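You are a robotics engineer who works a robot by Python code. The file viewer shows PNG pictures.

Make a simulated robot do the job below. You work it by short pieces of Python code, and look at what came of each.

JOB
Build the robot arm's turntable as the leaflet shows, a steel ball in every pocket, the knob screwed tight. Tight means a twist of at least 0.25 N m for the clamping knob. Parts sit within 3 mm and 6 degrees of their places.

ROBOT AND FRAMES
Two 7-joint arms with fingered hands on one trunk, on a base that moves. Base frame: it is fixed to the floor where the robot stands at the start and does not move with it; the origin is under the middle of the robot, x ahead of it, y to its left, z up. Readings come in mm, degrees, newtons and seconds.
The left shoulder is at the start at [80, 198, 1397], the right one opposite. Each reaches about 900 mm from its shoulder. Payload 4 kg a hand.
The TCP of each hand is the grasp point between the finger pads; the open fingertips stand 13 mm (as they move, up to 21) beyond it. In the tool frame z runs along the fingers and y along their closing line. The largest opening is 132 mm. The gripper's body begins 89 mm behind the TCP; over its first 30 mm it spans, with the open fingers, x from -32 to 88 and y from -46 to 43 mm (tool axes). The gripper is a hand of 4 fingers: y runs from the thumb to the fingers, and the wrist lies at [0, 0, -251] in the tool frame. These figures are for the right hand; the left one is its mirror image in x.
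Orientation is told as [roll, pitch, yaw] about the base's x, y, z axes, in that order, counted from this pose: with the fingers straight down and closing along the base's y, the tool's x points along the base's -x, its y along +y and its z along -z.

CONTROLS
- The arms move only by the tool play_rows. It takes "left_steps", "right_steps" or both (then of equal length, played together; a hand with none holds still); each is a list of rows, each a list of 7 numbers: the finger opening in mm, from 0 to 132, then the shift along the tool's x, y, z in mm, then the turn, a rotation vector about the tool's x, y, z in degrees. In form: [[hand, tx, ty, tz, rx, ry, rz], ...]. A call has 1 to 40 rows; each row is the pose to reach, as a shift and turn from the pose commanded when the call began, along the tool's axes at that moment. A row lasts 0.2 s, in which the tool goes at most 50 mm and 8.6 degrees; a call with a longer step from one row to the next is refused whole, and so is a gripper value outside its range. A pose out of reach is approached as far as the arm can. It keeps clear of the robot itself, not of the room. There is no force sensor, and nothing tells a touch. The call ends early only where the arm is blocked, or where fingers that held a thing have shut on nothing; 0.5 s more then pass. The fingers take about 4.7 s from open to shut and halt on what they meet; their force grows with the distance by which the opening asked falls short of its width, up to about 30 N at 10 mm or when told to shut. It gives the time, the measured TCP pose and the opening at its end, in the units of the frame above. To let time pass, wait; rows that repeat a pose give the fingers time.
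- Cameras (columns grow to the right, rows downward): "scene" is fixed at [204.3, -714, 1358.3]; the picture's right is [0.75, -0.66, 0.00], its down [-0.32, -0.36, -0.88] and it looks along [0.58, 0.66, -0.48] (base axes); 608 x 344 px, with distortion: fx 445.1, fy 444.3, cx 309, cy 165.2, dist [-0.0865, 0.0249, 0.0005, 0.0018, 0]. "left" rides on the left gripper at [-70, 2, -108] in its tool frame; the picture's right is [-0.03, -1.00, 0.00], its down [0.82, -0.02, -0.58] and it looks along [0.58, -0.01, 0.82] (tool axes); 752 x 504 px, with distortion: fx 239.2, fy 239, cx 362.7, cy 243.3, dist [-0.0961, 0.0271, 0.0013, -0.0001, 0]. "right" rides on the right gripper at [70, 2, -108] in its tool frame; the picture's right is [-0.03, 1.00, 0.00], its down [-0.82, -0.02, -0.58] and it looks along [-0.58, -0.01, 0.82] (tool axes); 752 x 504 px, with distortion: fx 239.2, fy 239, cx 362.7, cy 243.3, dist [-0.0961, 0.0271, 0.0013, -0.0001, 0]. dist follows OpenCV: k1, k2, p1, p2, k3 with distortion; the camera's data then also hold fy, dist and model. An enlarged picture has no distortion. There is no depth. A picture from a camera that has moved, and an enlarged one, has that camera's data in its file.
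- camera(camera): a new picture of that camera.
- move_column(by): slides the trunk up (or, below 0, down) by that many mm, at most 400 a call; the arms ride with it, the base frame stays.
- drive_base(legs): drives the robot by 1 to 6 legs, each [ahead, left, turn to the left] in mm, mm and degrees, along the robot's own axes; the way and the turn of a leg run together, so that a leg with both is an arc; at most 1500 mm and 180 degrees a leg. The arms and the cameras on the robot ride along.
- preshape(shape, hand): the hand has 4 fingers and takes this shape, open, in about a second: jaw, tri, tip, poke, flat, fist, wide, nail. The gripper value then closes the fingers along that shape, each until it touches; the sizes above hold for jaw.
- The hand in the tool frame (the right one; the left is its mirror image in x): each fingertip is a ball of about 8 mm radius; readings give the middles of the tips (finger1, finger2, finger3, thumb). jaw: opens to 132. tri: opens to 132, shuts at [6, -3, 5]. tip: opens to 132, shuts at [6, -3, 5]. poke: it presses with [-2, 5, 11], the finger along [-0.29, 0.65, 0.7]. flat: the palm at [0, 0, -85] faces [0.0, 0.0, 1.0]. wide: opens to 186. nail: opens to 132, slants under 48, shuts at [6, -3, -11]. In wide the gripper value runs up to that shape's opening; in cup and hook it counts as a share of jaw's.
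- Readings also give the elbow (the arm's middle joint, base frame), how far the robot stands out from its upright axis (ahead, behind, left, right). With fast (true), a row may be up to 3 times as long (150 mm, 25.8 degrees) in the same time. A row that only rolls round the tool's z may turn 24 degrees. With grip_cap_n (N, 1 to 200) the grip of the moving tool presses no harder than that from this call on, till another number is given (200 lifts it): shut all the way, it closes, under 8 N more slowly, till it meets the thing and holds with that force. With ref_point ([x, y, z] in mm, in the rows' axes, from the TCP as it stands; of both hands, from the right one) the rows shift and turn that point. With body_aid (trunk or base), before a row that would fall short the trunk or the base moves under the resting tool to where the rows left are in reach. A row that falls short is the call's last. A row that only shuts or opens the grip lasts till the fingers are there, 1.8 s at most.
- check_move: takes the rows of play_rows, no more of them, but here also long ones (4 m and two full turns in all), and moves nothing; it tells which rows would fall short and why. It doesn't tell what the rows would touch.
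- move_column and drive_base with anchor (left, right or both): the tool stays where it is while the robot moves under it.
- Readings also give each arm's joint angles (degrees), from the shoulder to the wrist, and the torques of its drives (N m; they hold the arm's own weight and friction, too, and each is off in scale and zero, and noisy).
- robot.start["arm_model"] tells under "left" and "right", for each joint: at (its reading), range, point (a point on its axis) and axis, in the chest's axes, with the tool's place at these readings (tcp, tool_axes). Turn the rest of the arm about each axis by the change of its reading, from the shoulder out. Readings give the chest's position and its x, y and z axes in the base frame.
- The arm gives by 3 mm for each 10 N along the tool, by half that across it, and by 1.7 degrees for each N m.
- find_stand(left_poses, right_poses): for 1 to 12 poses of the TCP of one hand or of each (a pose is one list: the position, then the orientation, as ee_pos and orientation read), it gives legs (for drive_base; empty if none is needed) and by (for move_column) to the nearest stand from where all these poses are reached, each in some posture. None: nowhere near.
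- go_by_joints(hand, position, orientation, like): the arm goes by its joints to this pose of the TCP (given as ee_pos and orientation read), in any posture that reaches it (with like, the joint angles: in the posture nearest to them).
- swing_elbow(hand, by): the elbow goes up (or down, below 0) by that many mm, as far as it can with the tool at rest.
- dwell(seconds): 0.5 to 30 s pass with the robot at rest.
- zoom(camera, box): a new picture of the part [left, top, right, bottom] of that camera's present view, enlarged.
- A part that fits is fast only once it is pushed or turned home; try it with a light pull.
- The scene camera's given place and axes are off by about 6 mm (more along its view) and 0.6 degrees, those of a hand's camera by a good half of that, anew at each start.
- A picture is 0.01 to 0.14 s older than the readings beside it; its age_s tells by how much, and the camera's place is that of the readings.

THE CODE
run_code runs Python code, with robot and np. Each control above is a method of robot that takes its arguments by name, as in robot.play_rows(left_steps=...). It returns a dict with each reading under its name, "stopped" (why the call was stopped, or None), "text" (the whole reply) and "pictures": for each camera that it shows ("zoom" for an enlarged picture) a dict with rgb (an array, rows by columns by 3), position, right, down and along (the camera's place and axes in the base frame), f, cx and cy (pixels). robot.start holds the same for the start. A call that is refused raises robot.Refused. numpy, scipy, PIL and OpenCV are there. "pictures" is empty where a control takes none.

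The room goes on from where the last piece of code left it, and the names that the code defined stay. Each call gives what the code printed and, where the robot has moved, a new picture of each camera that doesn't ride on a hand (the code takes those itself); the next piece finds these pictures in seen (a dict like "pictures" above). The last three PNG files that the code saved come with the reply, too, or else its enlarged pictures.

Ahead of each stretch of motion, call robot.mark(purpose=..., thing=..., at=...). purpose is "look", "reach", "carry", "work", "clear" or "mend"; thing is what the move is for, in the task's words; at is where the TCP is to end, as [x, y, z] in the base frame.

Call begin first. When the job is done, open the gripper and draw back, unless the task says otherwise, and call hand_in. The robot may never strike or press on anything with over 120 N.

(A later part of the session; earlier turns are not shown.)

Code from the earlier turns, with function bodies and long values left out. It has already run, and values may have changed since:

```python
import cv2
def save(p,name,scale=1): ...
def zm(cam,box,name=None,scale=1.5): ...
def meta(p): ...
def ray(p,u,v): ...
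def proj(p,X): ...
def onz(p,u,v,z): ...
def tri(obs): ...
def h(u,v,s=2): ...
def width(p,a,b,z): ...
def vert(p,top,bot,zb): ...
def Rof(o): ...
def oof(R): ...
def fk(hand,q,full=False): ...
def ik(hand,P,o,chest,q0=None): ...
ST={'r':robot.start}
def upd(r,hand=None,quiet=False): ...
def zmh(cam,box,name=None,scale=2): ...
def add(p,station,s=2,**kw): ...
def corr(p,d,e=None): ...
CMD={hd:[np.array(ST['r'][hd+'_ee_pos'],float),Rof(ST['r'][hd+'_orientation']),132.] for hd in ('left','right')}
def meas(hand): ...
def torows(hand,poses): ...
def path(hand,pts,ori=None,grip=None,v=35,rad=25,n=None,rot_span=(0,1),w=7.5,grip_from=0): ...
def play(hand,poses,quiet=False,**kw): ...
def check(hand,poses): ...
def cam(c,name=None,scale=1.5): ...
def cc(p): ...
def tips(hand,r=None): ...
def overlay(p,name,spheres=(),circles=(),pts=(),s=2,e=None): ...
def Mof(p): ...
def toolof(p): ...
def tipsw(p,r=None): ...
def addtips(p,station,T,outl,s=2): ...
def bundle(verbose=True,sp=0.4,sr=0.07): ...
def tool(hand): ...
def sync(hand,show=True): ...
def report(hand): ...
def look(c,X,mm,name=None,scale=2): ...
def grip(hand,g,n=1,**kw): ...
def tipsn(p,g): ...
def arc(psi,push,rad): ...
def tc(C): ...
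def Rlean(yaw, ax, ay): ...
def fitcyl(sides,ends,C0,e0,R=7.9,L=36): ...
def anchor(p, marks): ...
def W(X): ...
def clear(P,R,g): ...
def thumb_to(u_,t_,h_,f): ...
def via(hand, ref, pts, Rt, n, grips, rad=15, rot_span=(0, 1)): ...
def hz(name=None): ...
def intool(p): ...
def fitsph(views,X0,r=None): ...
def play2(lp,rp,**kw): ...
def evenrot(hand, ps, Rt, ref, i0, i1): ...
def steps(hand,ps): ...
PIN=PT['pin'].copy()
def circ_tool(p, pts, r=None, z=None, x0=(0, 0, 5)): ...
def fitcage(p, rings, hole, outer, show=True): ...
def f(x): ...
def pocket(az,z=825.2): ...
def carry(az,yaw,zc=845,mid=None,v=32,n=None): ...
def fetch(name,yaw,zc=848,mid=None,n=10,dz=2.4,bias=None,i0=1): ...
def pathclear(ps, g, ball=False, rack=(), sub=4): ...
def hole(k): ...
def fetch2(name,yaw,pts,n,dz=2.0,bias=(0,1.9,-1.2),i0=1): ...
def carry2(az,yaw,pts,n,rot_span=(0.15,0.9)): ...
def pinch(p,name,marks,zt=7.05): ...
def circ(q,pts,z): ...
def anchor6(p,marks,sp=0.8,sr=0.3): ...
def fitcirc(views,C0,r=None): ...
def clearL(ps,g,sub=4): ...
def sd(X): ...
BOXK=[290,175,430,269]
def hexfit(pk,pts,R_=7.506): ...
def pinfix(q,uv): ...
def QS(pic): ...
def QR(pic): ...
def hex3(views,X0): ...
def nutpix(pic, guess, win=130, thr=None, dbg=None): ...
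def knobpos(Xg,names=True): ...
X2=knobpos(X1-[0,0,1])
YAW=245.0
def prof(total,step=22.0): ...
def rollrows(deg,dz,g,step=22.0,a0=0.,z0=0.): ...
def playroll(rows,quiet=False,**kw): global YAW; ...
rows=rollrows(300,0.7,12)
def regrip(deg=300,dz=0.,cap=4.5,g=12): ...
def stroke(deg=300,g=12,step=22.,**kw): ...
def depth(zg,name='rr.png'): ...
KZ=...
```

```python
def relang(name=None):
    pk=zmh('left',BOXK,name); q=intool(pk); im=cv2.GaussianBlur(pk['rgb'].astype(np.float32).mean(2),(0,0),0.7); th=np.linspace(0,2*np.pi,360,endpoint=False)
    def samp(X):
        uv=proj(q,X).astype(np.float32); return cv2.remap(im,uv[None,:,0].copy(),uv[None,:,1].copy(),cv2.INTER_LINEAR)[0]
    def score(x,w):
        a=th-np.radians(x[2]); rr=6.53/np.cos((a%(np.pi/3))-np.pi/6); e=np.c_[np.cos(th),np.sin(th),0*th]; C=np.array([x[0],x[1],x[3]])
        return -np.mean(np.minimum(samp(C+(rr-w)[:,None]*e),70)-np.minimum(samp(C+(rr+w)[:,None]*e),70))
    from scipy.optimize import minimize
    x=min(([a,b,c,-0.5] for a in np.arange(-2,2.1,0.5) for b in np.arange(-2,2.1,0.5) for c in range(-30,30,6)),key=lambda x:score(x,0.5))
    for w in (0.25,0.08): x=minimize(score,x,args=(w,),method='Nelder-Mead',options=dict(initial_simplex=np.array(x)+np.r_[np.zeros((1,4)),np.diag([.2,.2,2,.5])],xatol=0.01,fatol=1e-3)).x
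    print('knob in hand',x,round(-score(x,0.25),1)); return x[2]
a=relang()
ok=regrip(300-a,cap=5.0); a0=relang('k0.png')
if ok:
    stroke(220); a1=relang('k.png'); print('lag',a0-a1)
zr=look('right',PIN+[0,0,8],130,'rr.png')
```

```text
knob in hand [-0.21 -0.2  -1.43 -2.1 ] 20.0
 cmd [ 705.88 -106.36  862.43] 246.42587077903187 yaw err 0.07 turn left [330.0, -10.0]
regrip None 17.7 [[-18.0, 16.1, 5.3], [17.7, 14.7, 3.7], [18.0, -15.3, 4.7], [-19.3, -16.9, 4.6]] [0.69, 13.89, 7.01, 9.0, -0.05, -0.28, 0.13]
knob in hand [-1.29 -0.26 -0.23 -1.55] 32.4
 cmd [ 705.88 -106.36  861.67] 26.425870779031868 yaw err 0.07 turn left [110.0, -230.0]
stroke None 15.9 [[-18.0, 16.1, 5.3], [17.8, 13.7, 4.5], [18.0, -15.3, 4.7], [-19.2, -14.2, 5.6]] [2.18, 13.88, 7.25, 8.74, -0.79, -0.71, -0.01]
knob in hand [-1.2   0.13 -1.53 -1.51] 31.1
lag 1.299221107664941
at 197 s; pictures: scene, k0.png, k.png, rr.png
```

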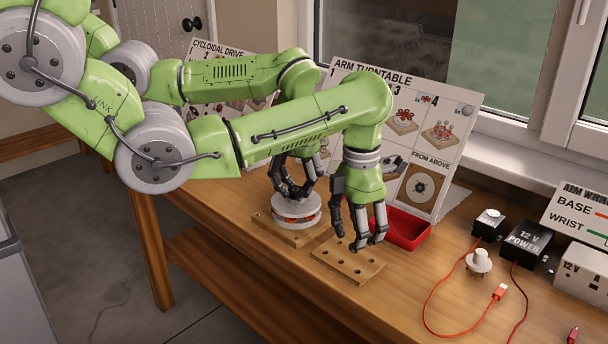

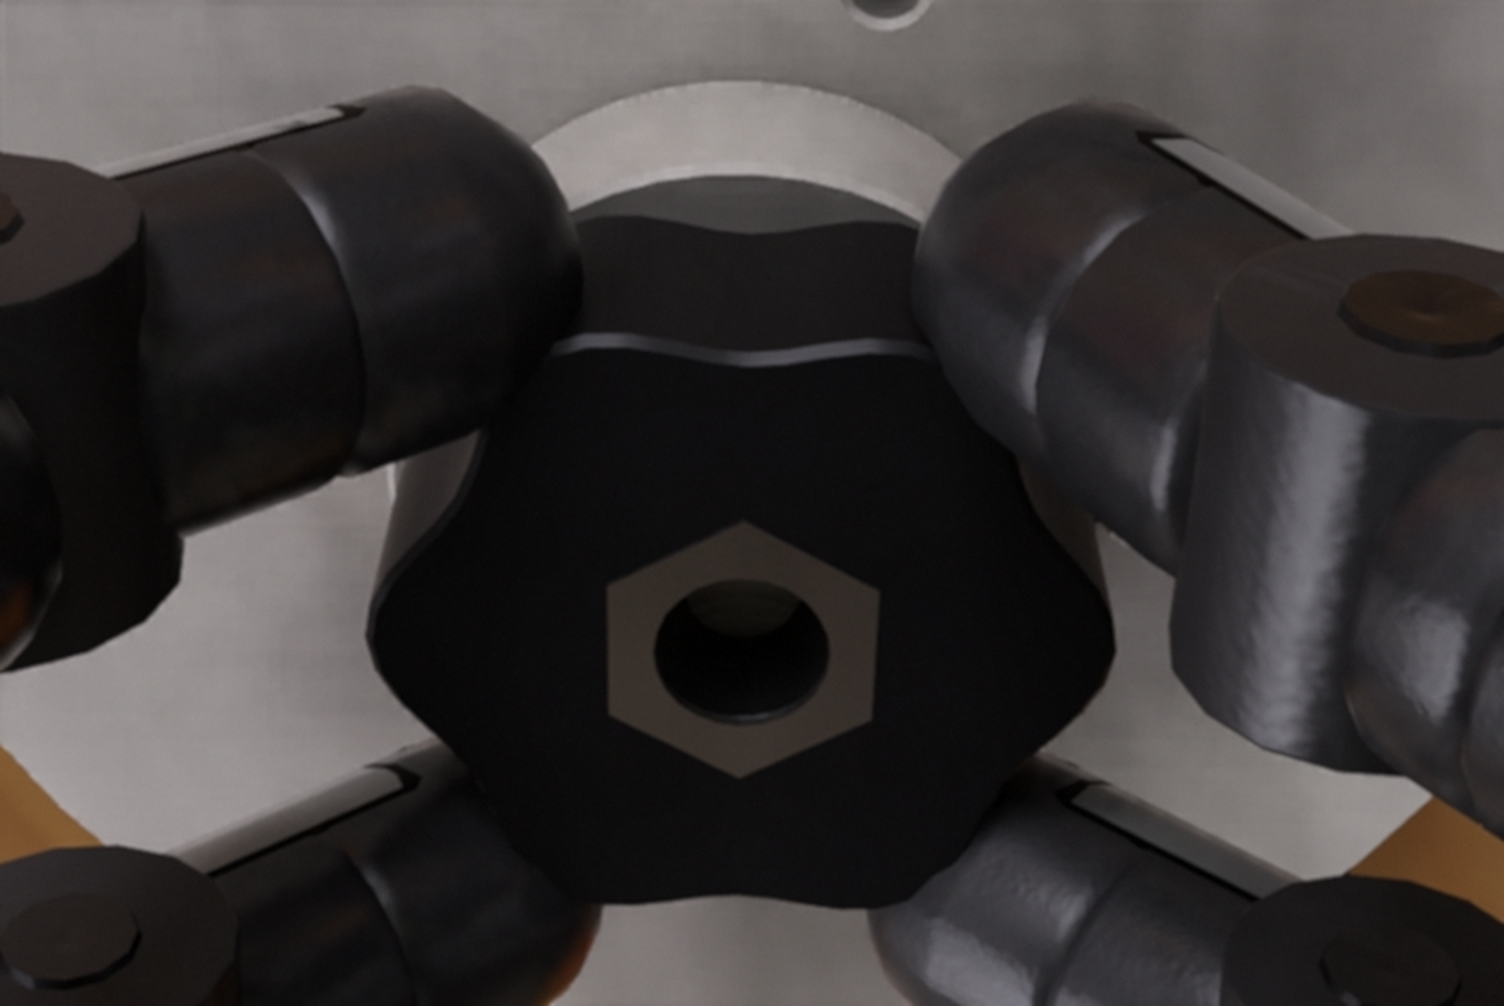

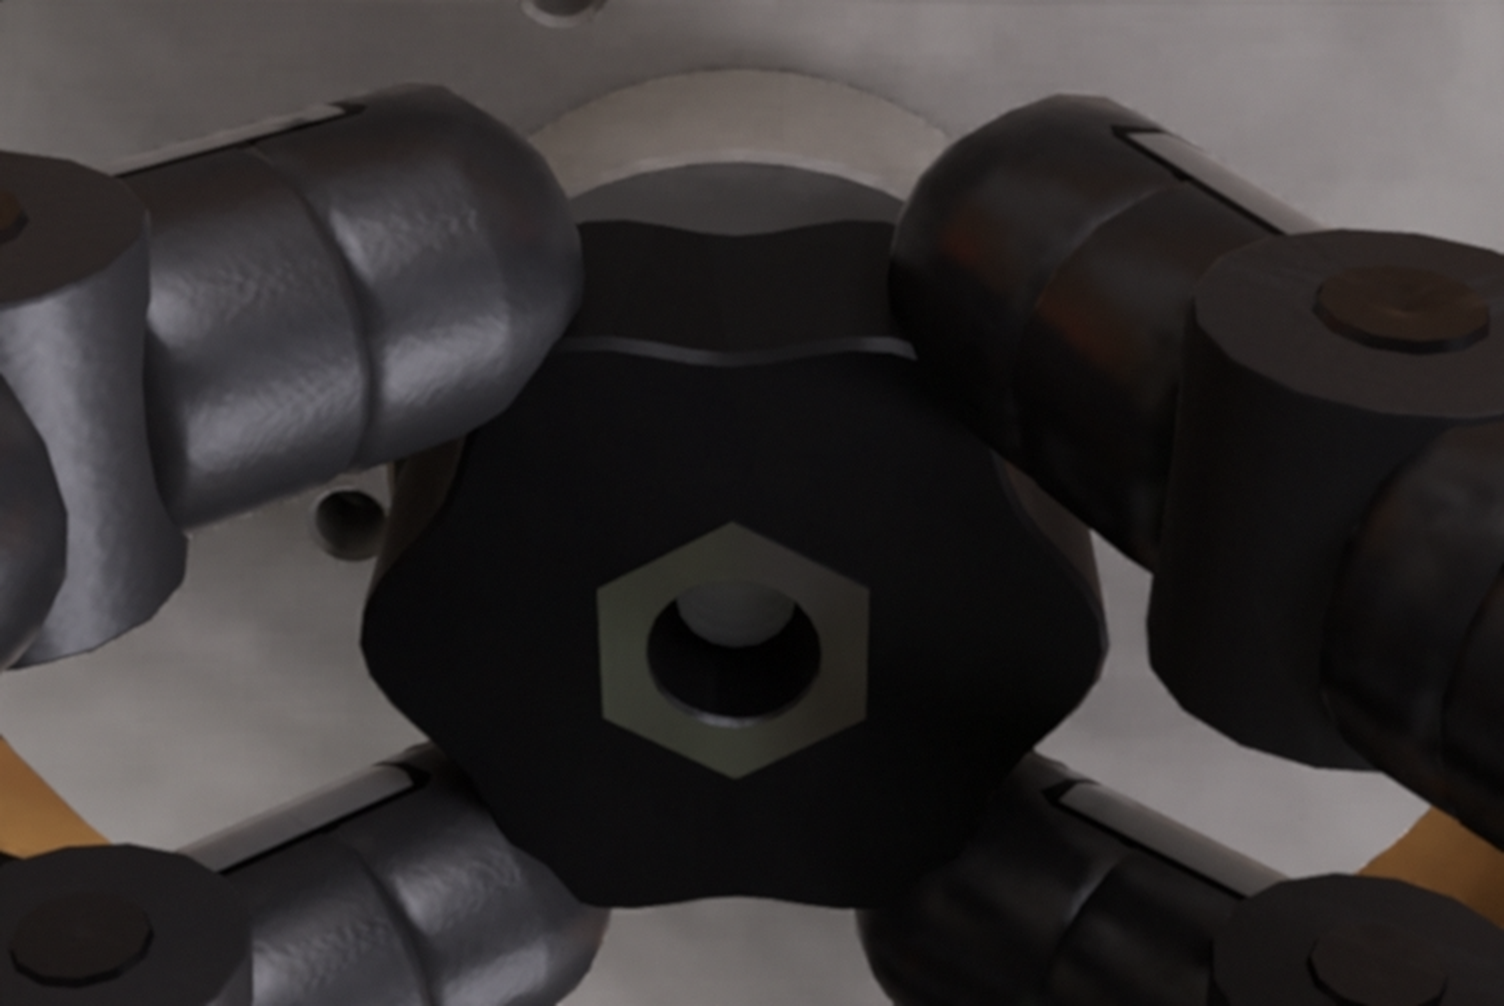

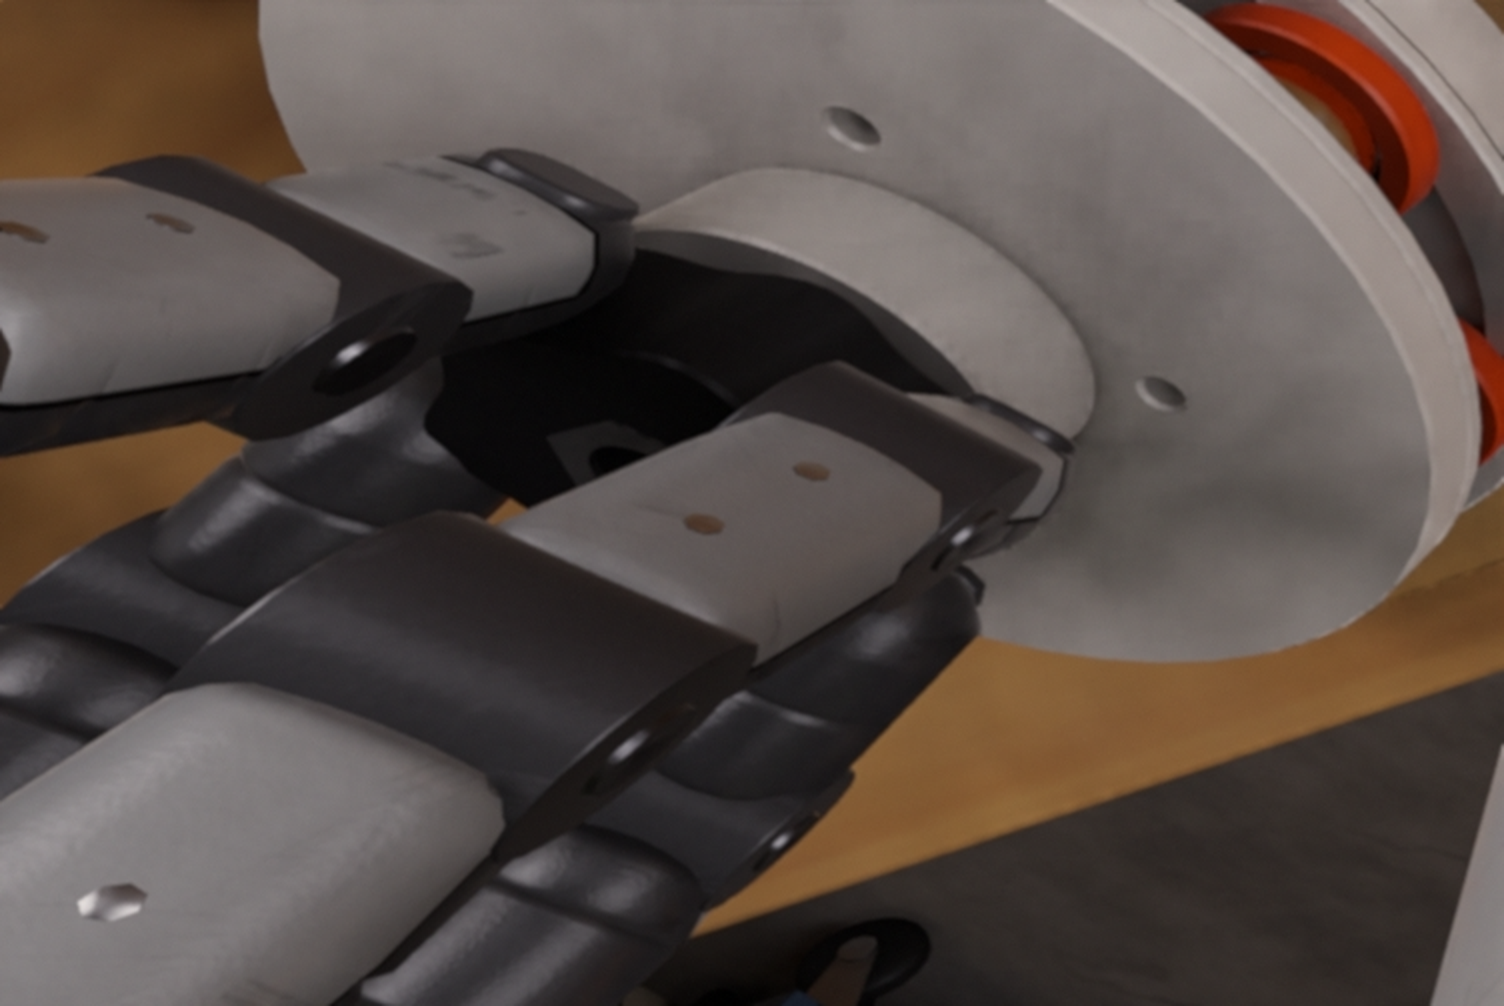

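```python
for i in range(2):
    if not stroke(48,step=16): break
    a=relang('k%d.png'%i); print('lag',a0-a)
    if abs(a0-a)>4: break
zr=look('right',PIN+[0,0,8],130,'rr.png')
```

```text
cmd [ 705.88 -106.36  861.5 ] -21.574129220968132 yaw err -0.03 turn left [60.0, -280.0]
stroke None 16.0 [[-18.5, 15.0, 3.6], [17.8, 13.7, 4.5], [17.7, -15.3, 5.2], [-17.4, -14.3, 5.3]] [1.99, 14.08, 7.72, 8.9, -0.48, -0.52, 0.04]
knob in hand [-1.02 -0.41 -2.47 -1.38] 29.0
lag 2.2398531382954037
 cmd [ 705.88 -106.36  861.34] -69.57412922096813 yaw err 0.17 turn left [20.0, -330.0]
stroke None 14.3 [[-17.7, 11.9, 3.8], [17.8, 10.0, 2.3], [17.6, -13.5, 3.5], [-19.5, -11.3, 4.3]] [0.09, 14.21, 8.14, 8.54, -0.06, -0.27, -0.17]
knob in hand [ -0.88  -0.62 -30.4   -1.7 ] 22.1
lag 30.170110404322045
at 200 s; pictures: scene, k0.png, k1.png, rr.png
```

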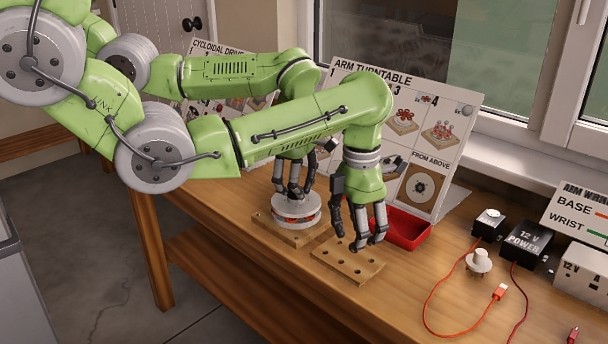

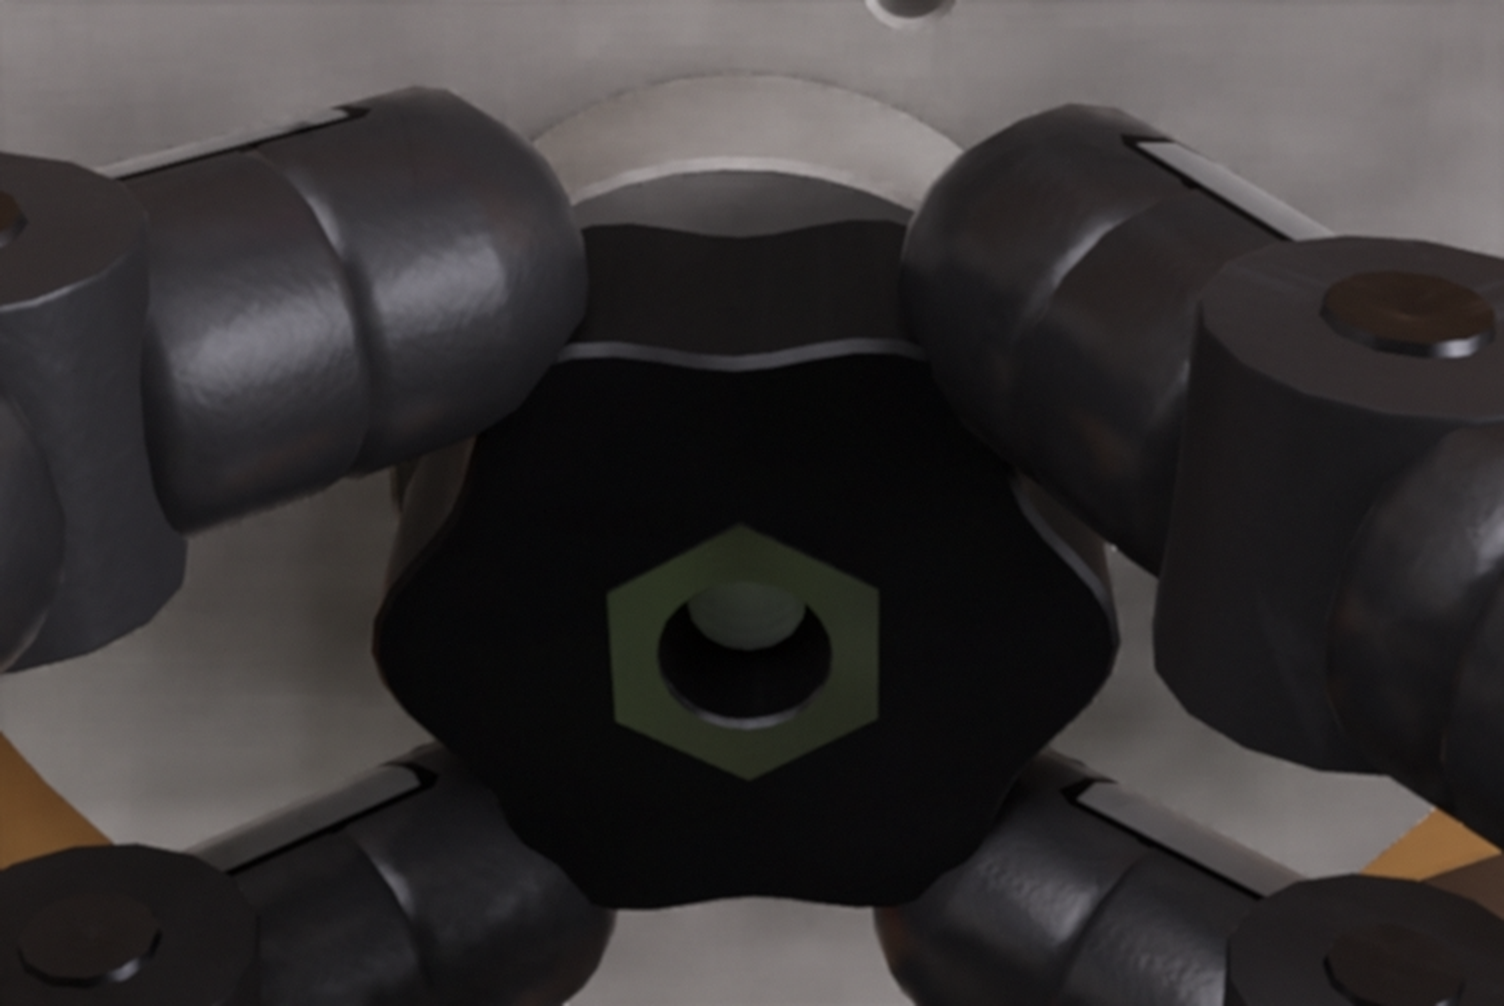

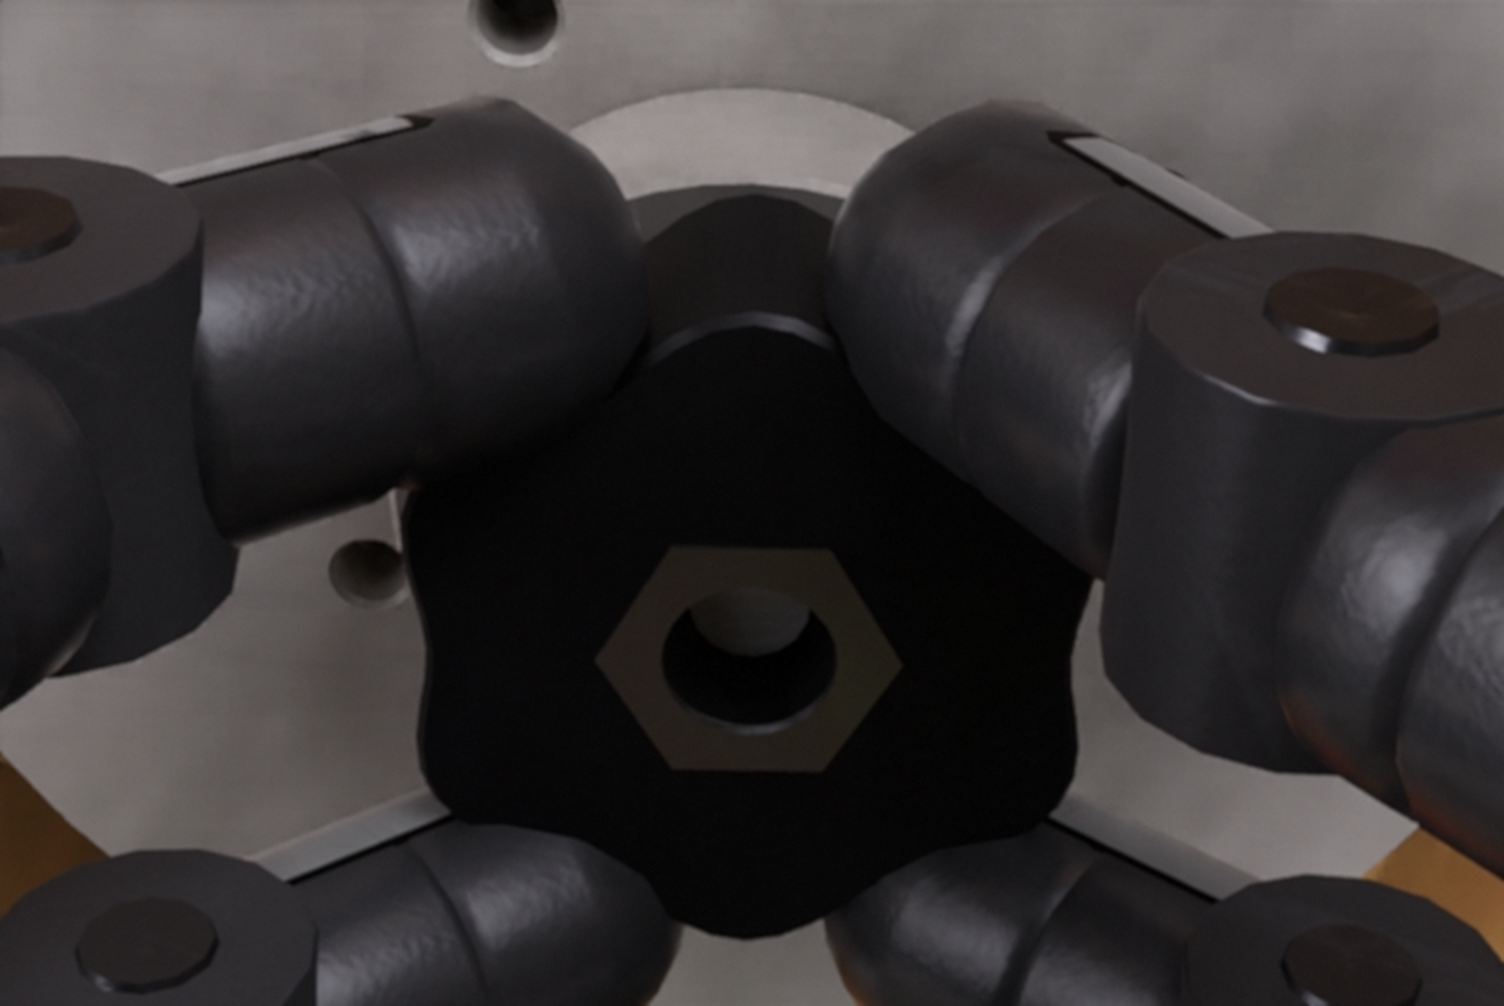

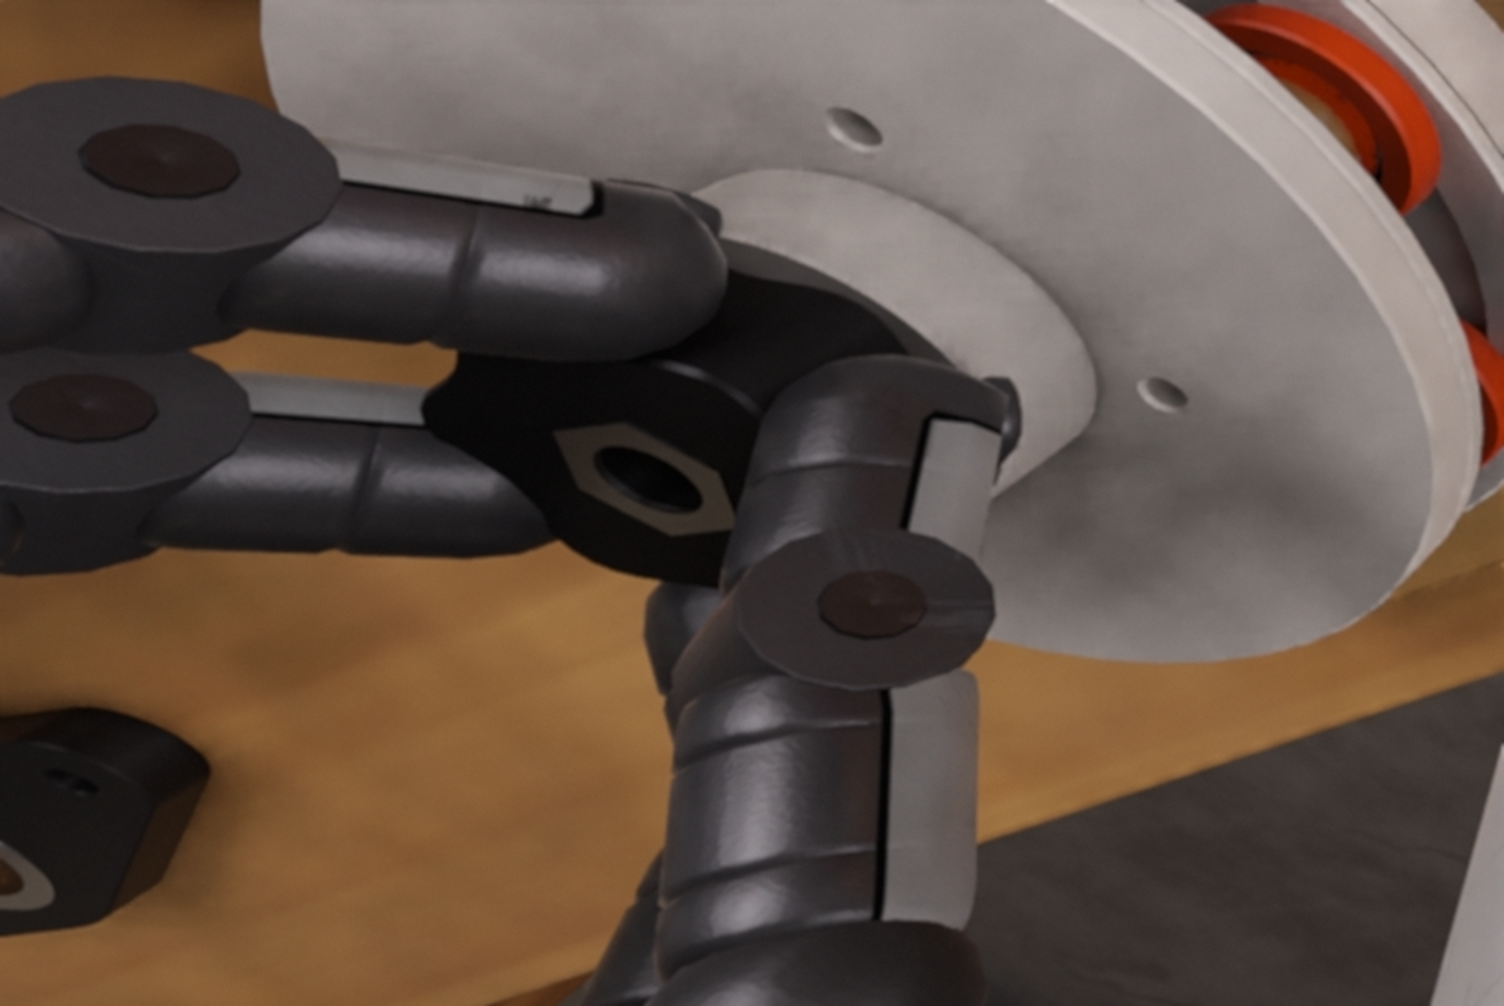

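```python
print(ST['r']['left_joint angles'])
print(robot.check_move(left_steps=[[3,0,0,0,0,0,a_] for a_ in (4,8,11,13,15)])['text'])
robot.mark(purpose='work',thing='clamping knob',at=list(CMD['left'][0]))
r=playroll([[3.,0,0,0,0,0,0]]+[[3.,0,0,0,0,0,a_] for a_ in (1.5,3.5,5.5)],grip_cap_n=13.0)
a=relang('k0.png'); print('knob yaw',YAW-a)
zr=look('right',PIN+[0,0,8],130,'rr.png')
```

```text
[-40.5, 5.7, 38.4, 48.6, 142.5, 113.6, -156.1]
every row is in reach
left fingertips at the last pose, as now bent (base frame): [[720.0, -122.0, 859.0], [715.0, -86.0, 859.0], [692.0, -89.0, 858.0], [697.0, -125.0, 858.0]]
stopped None clock 201.1
left [707.2, -104.0, 863.4] [0.2, 0.4, -74.4] grip 10.9 jaw 
 tips [[-18.2, 11.1, 4.5], [18.2, 8.3, 3.3], [17.8, -11.0, 4.0], [-20.0, -9.1, 2.5]] 
 q [-40.6, 5.4, 38.9, 48.2, 142.4, 113.3, -161.0] 
 tau [-0.72, 14.09, 8.48, 9.07, 0.54, 0.15, -0.12]
 cmd [ 705.88 -106.36  861.34] -75.07412922096813 yaw err 0.67 turn left [10.0, -340.0]
knob in hand [-1.46 -0.96 25.64 -2.04] 24.3
knob yaw -100.71356985781023
at 201 s; pictures: scene, k0.png, rr.png
```

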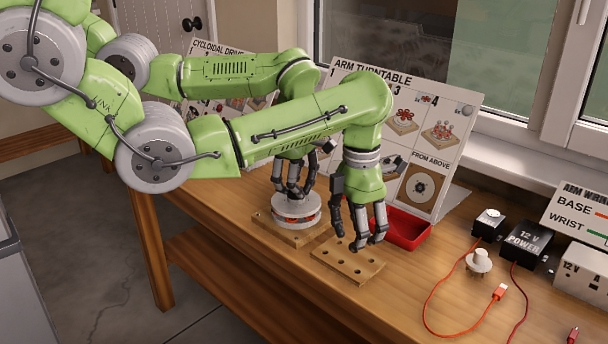

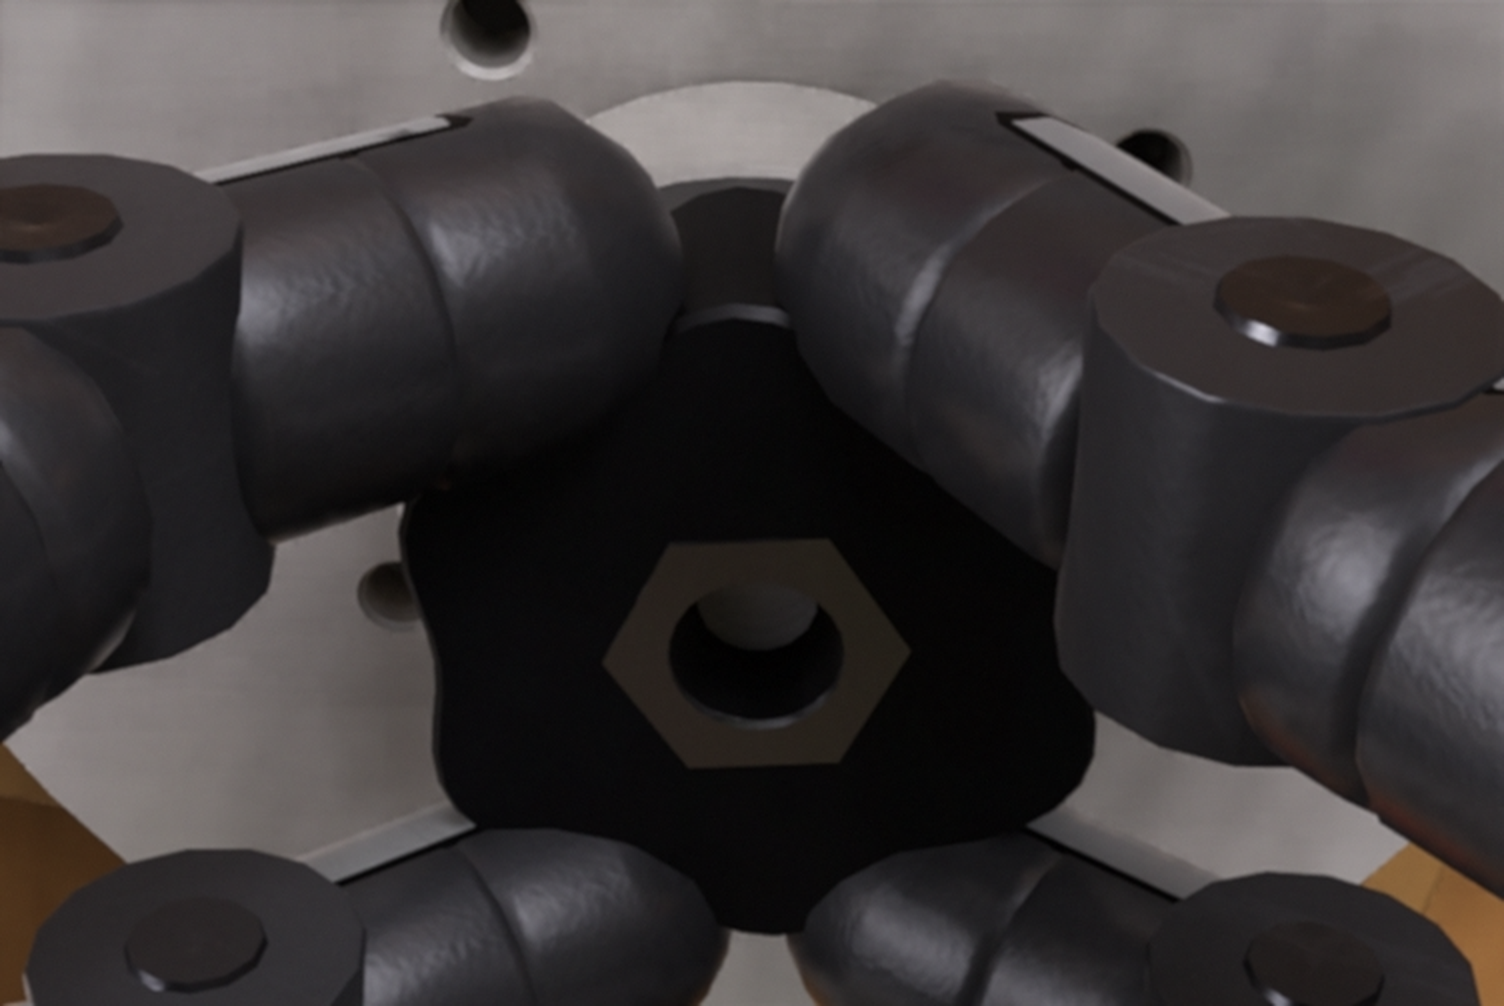

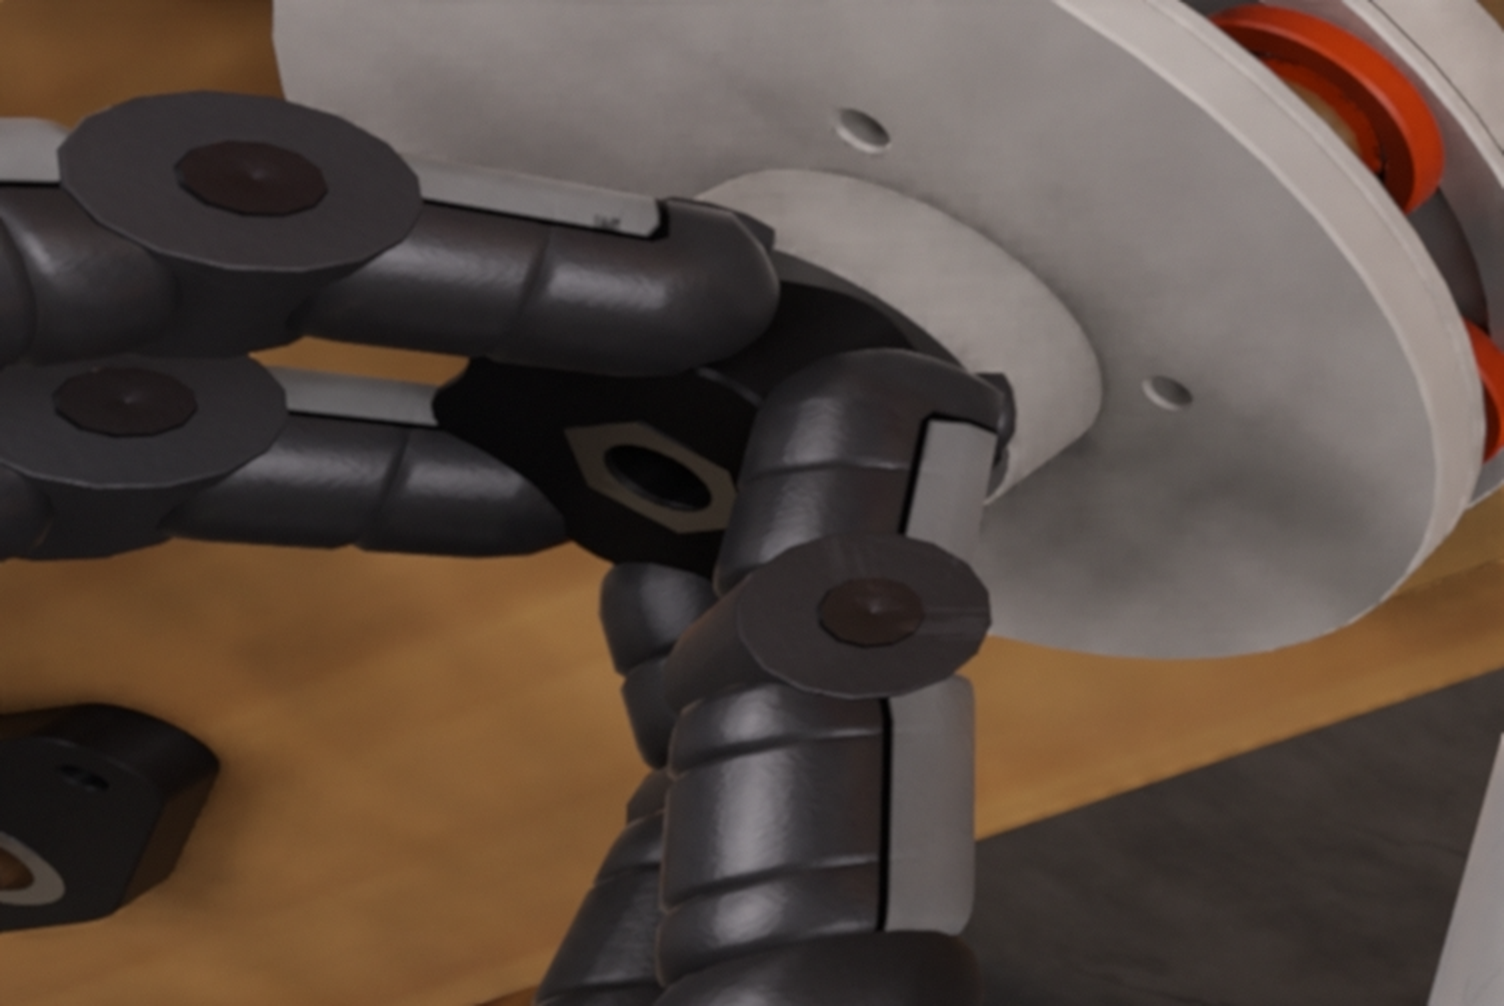

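```python
for i in range(4):
    rr_=robot.camera(camera='left'); print({k:v for k,v in rr_.items() if 'left' in k and ('torq' in k or 'orient' in k or 'ee' in k)}, rr_.get('clock'))
print(rr_['text'][:1500])
```

```text
{} None
{} None
{} None
{} None
taken
at 201 s; pictures: none, as the robot has not moved
```

```python
r=playroll([[3.,0,0,0,0,0,a_] for a_ in (1.5,4,6.5,8)])
a=relang('k0.png'); print('knob yaw',r['left_orientation'][2]-a)
zr=look('right',PIN+[0,0,8],130,'rr.png')
```

```text
stopped None clock 202.1
left [707.4, -103.9, 863.2] [-0.1, 0.6, -82.5] grip 10.8 jaw 
 tips [[-18.2, 11.1, 4.5], [18.0, 6.9, 2.9], [17.8, -11.0, 4.0], [-20.0, -9.1, 2.5]] 
 q [-40.5, 5.3, 39.7, 47.2, 142.6, 113.1, -169.0] 
 tau [-0.78, 13.96, 8.51, 8.63, 0.57, 0.09, -0.22]
 cmd [ 705.88 -106.36  861.34] -83.07412922096813 yaw err 0.57 turn left [0.0, -340.0]
knob in hand [-1.56 -1.1  23.68 -2.06] 24.8
knob yaw -106.18392177376624
at 202 s; pictures: scene, k0.png, rr.png
```

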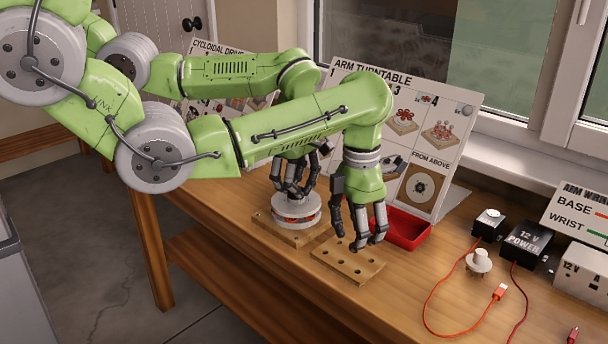

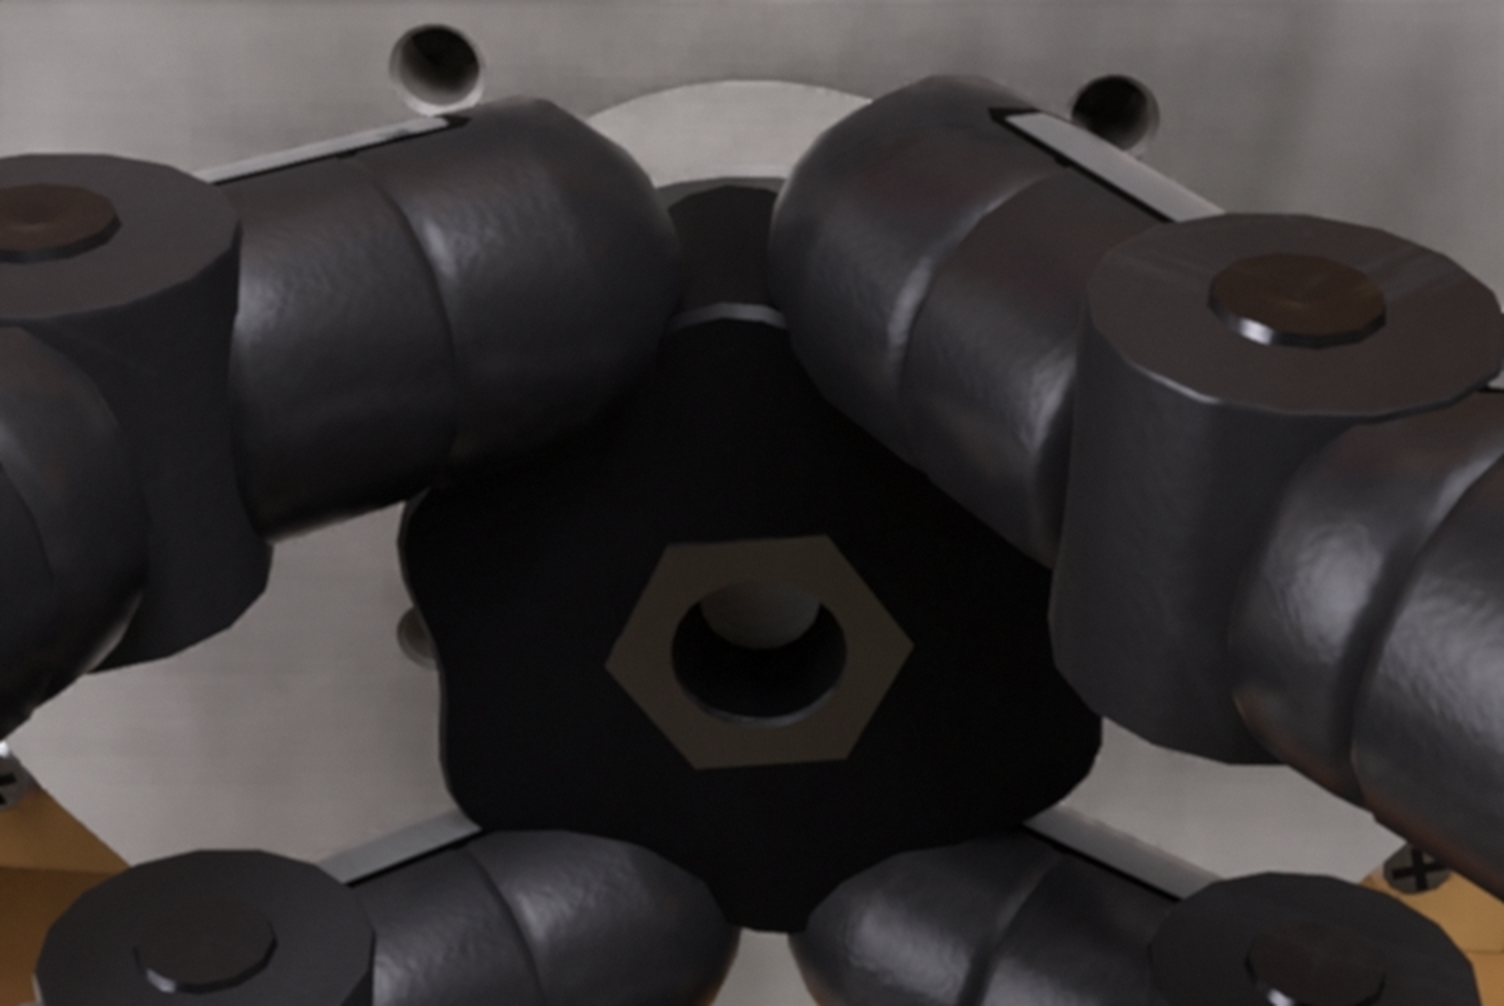

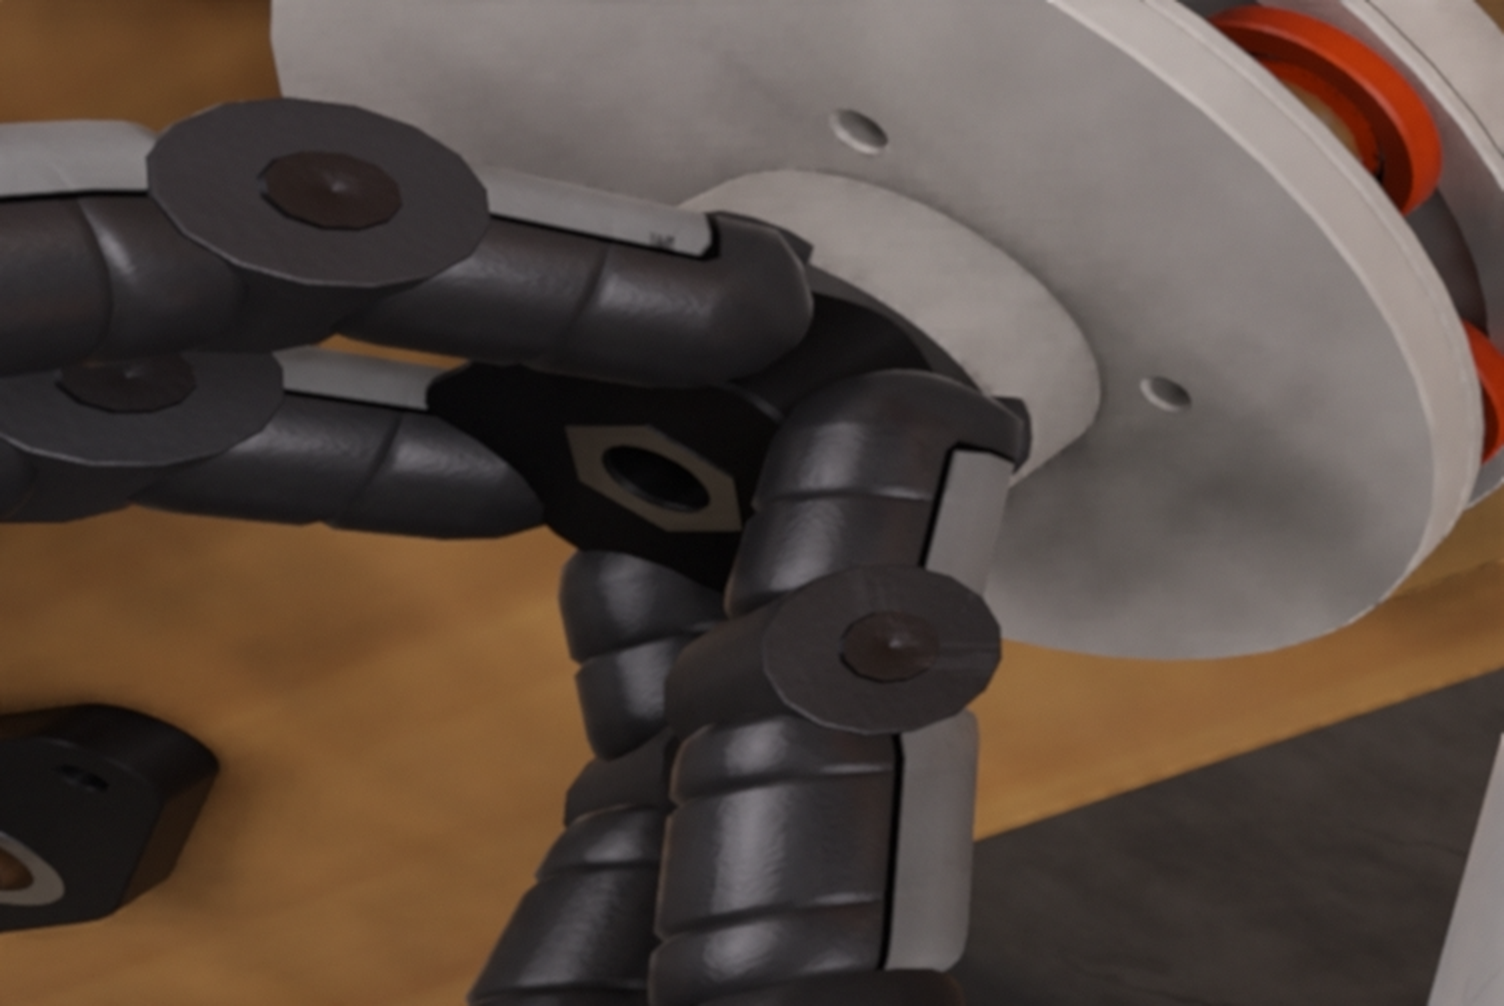

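```python
regrip(99.5,cap=14.0,g=3); r=ST['r']
a=relang('k0.png'); K0=r['left_orientation'][2]-a; print('knob yaw',K0)
assert r['stopped'] is None and abs(a)<8 and r['left_grip_width']>8
robot.mark(purpose='work',thing='clamping knob',at=list(CMD['left'][0]))
r=playroll([[3.,0,0,0,0,0,a_] for a_ in (2,6,10,14,17,19)])
a=relang('k1.png'); print('knob turned',K0-(r['left_orientation'][2]-a))
```

```text
cmd [ 705.88 -106.36  861.34] 16.425870779031868 yaw err 0.07 turn left [100.0, -240.0]
regrip None 14.3 [[-17.8, 14.0, 4.6], [17.2, 15.2, 5.3], [17.5, -13.9, 4.5], [-19.3, -14.1, 5.0]] [0.6, 11.77, 7.12, 8.04, -0.08, 0.31, 0.12]
knob in hand [-0.62  0.34  1.48 -2.05] 38.6
knob yaw 15.019903535938958
stopped None clock 208.0
left [706.5, -105.3, 861.3] [0.2, -0.1, -2.2] grip 11.5 jaw 
 tips [[-18.1, 13.8, 3.7], [18.3, 9.9, 3.2], [18.0, -10.5, 4.1], [-19.1, -9.9, 3.9]] 
 q [-40.7, 7.6, 32.1, 54.6, 141.1, 115.8, -90.1] 
 tau [1.02, 15.26, 9.16, 11.02, -0.31, -1.01, -0.12]
 cmd [ 705.88 -106.36  861.34] -2.574129220968132 yaw err 0.37 turn left [80.0, -260.0]
knob in hand [ -1.44  -0.17 -16.22  -3.02] 32.1
knob turned 0.9982515456165295
at 208 s; pictures: scene, k0.png, k1.png
```

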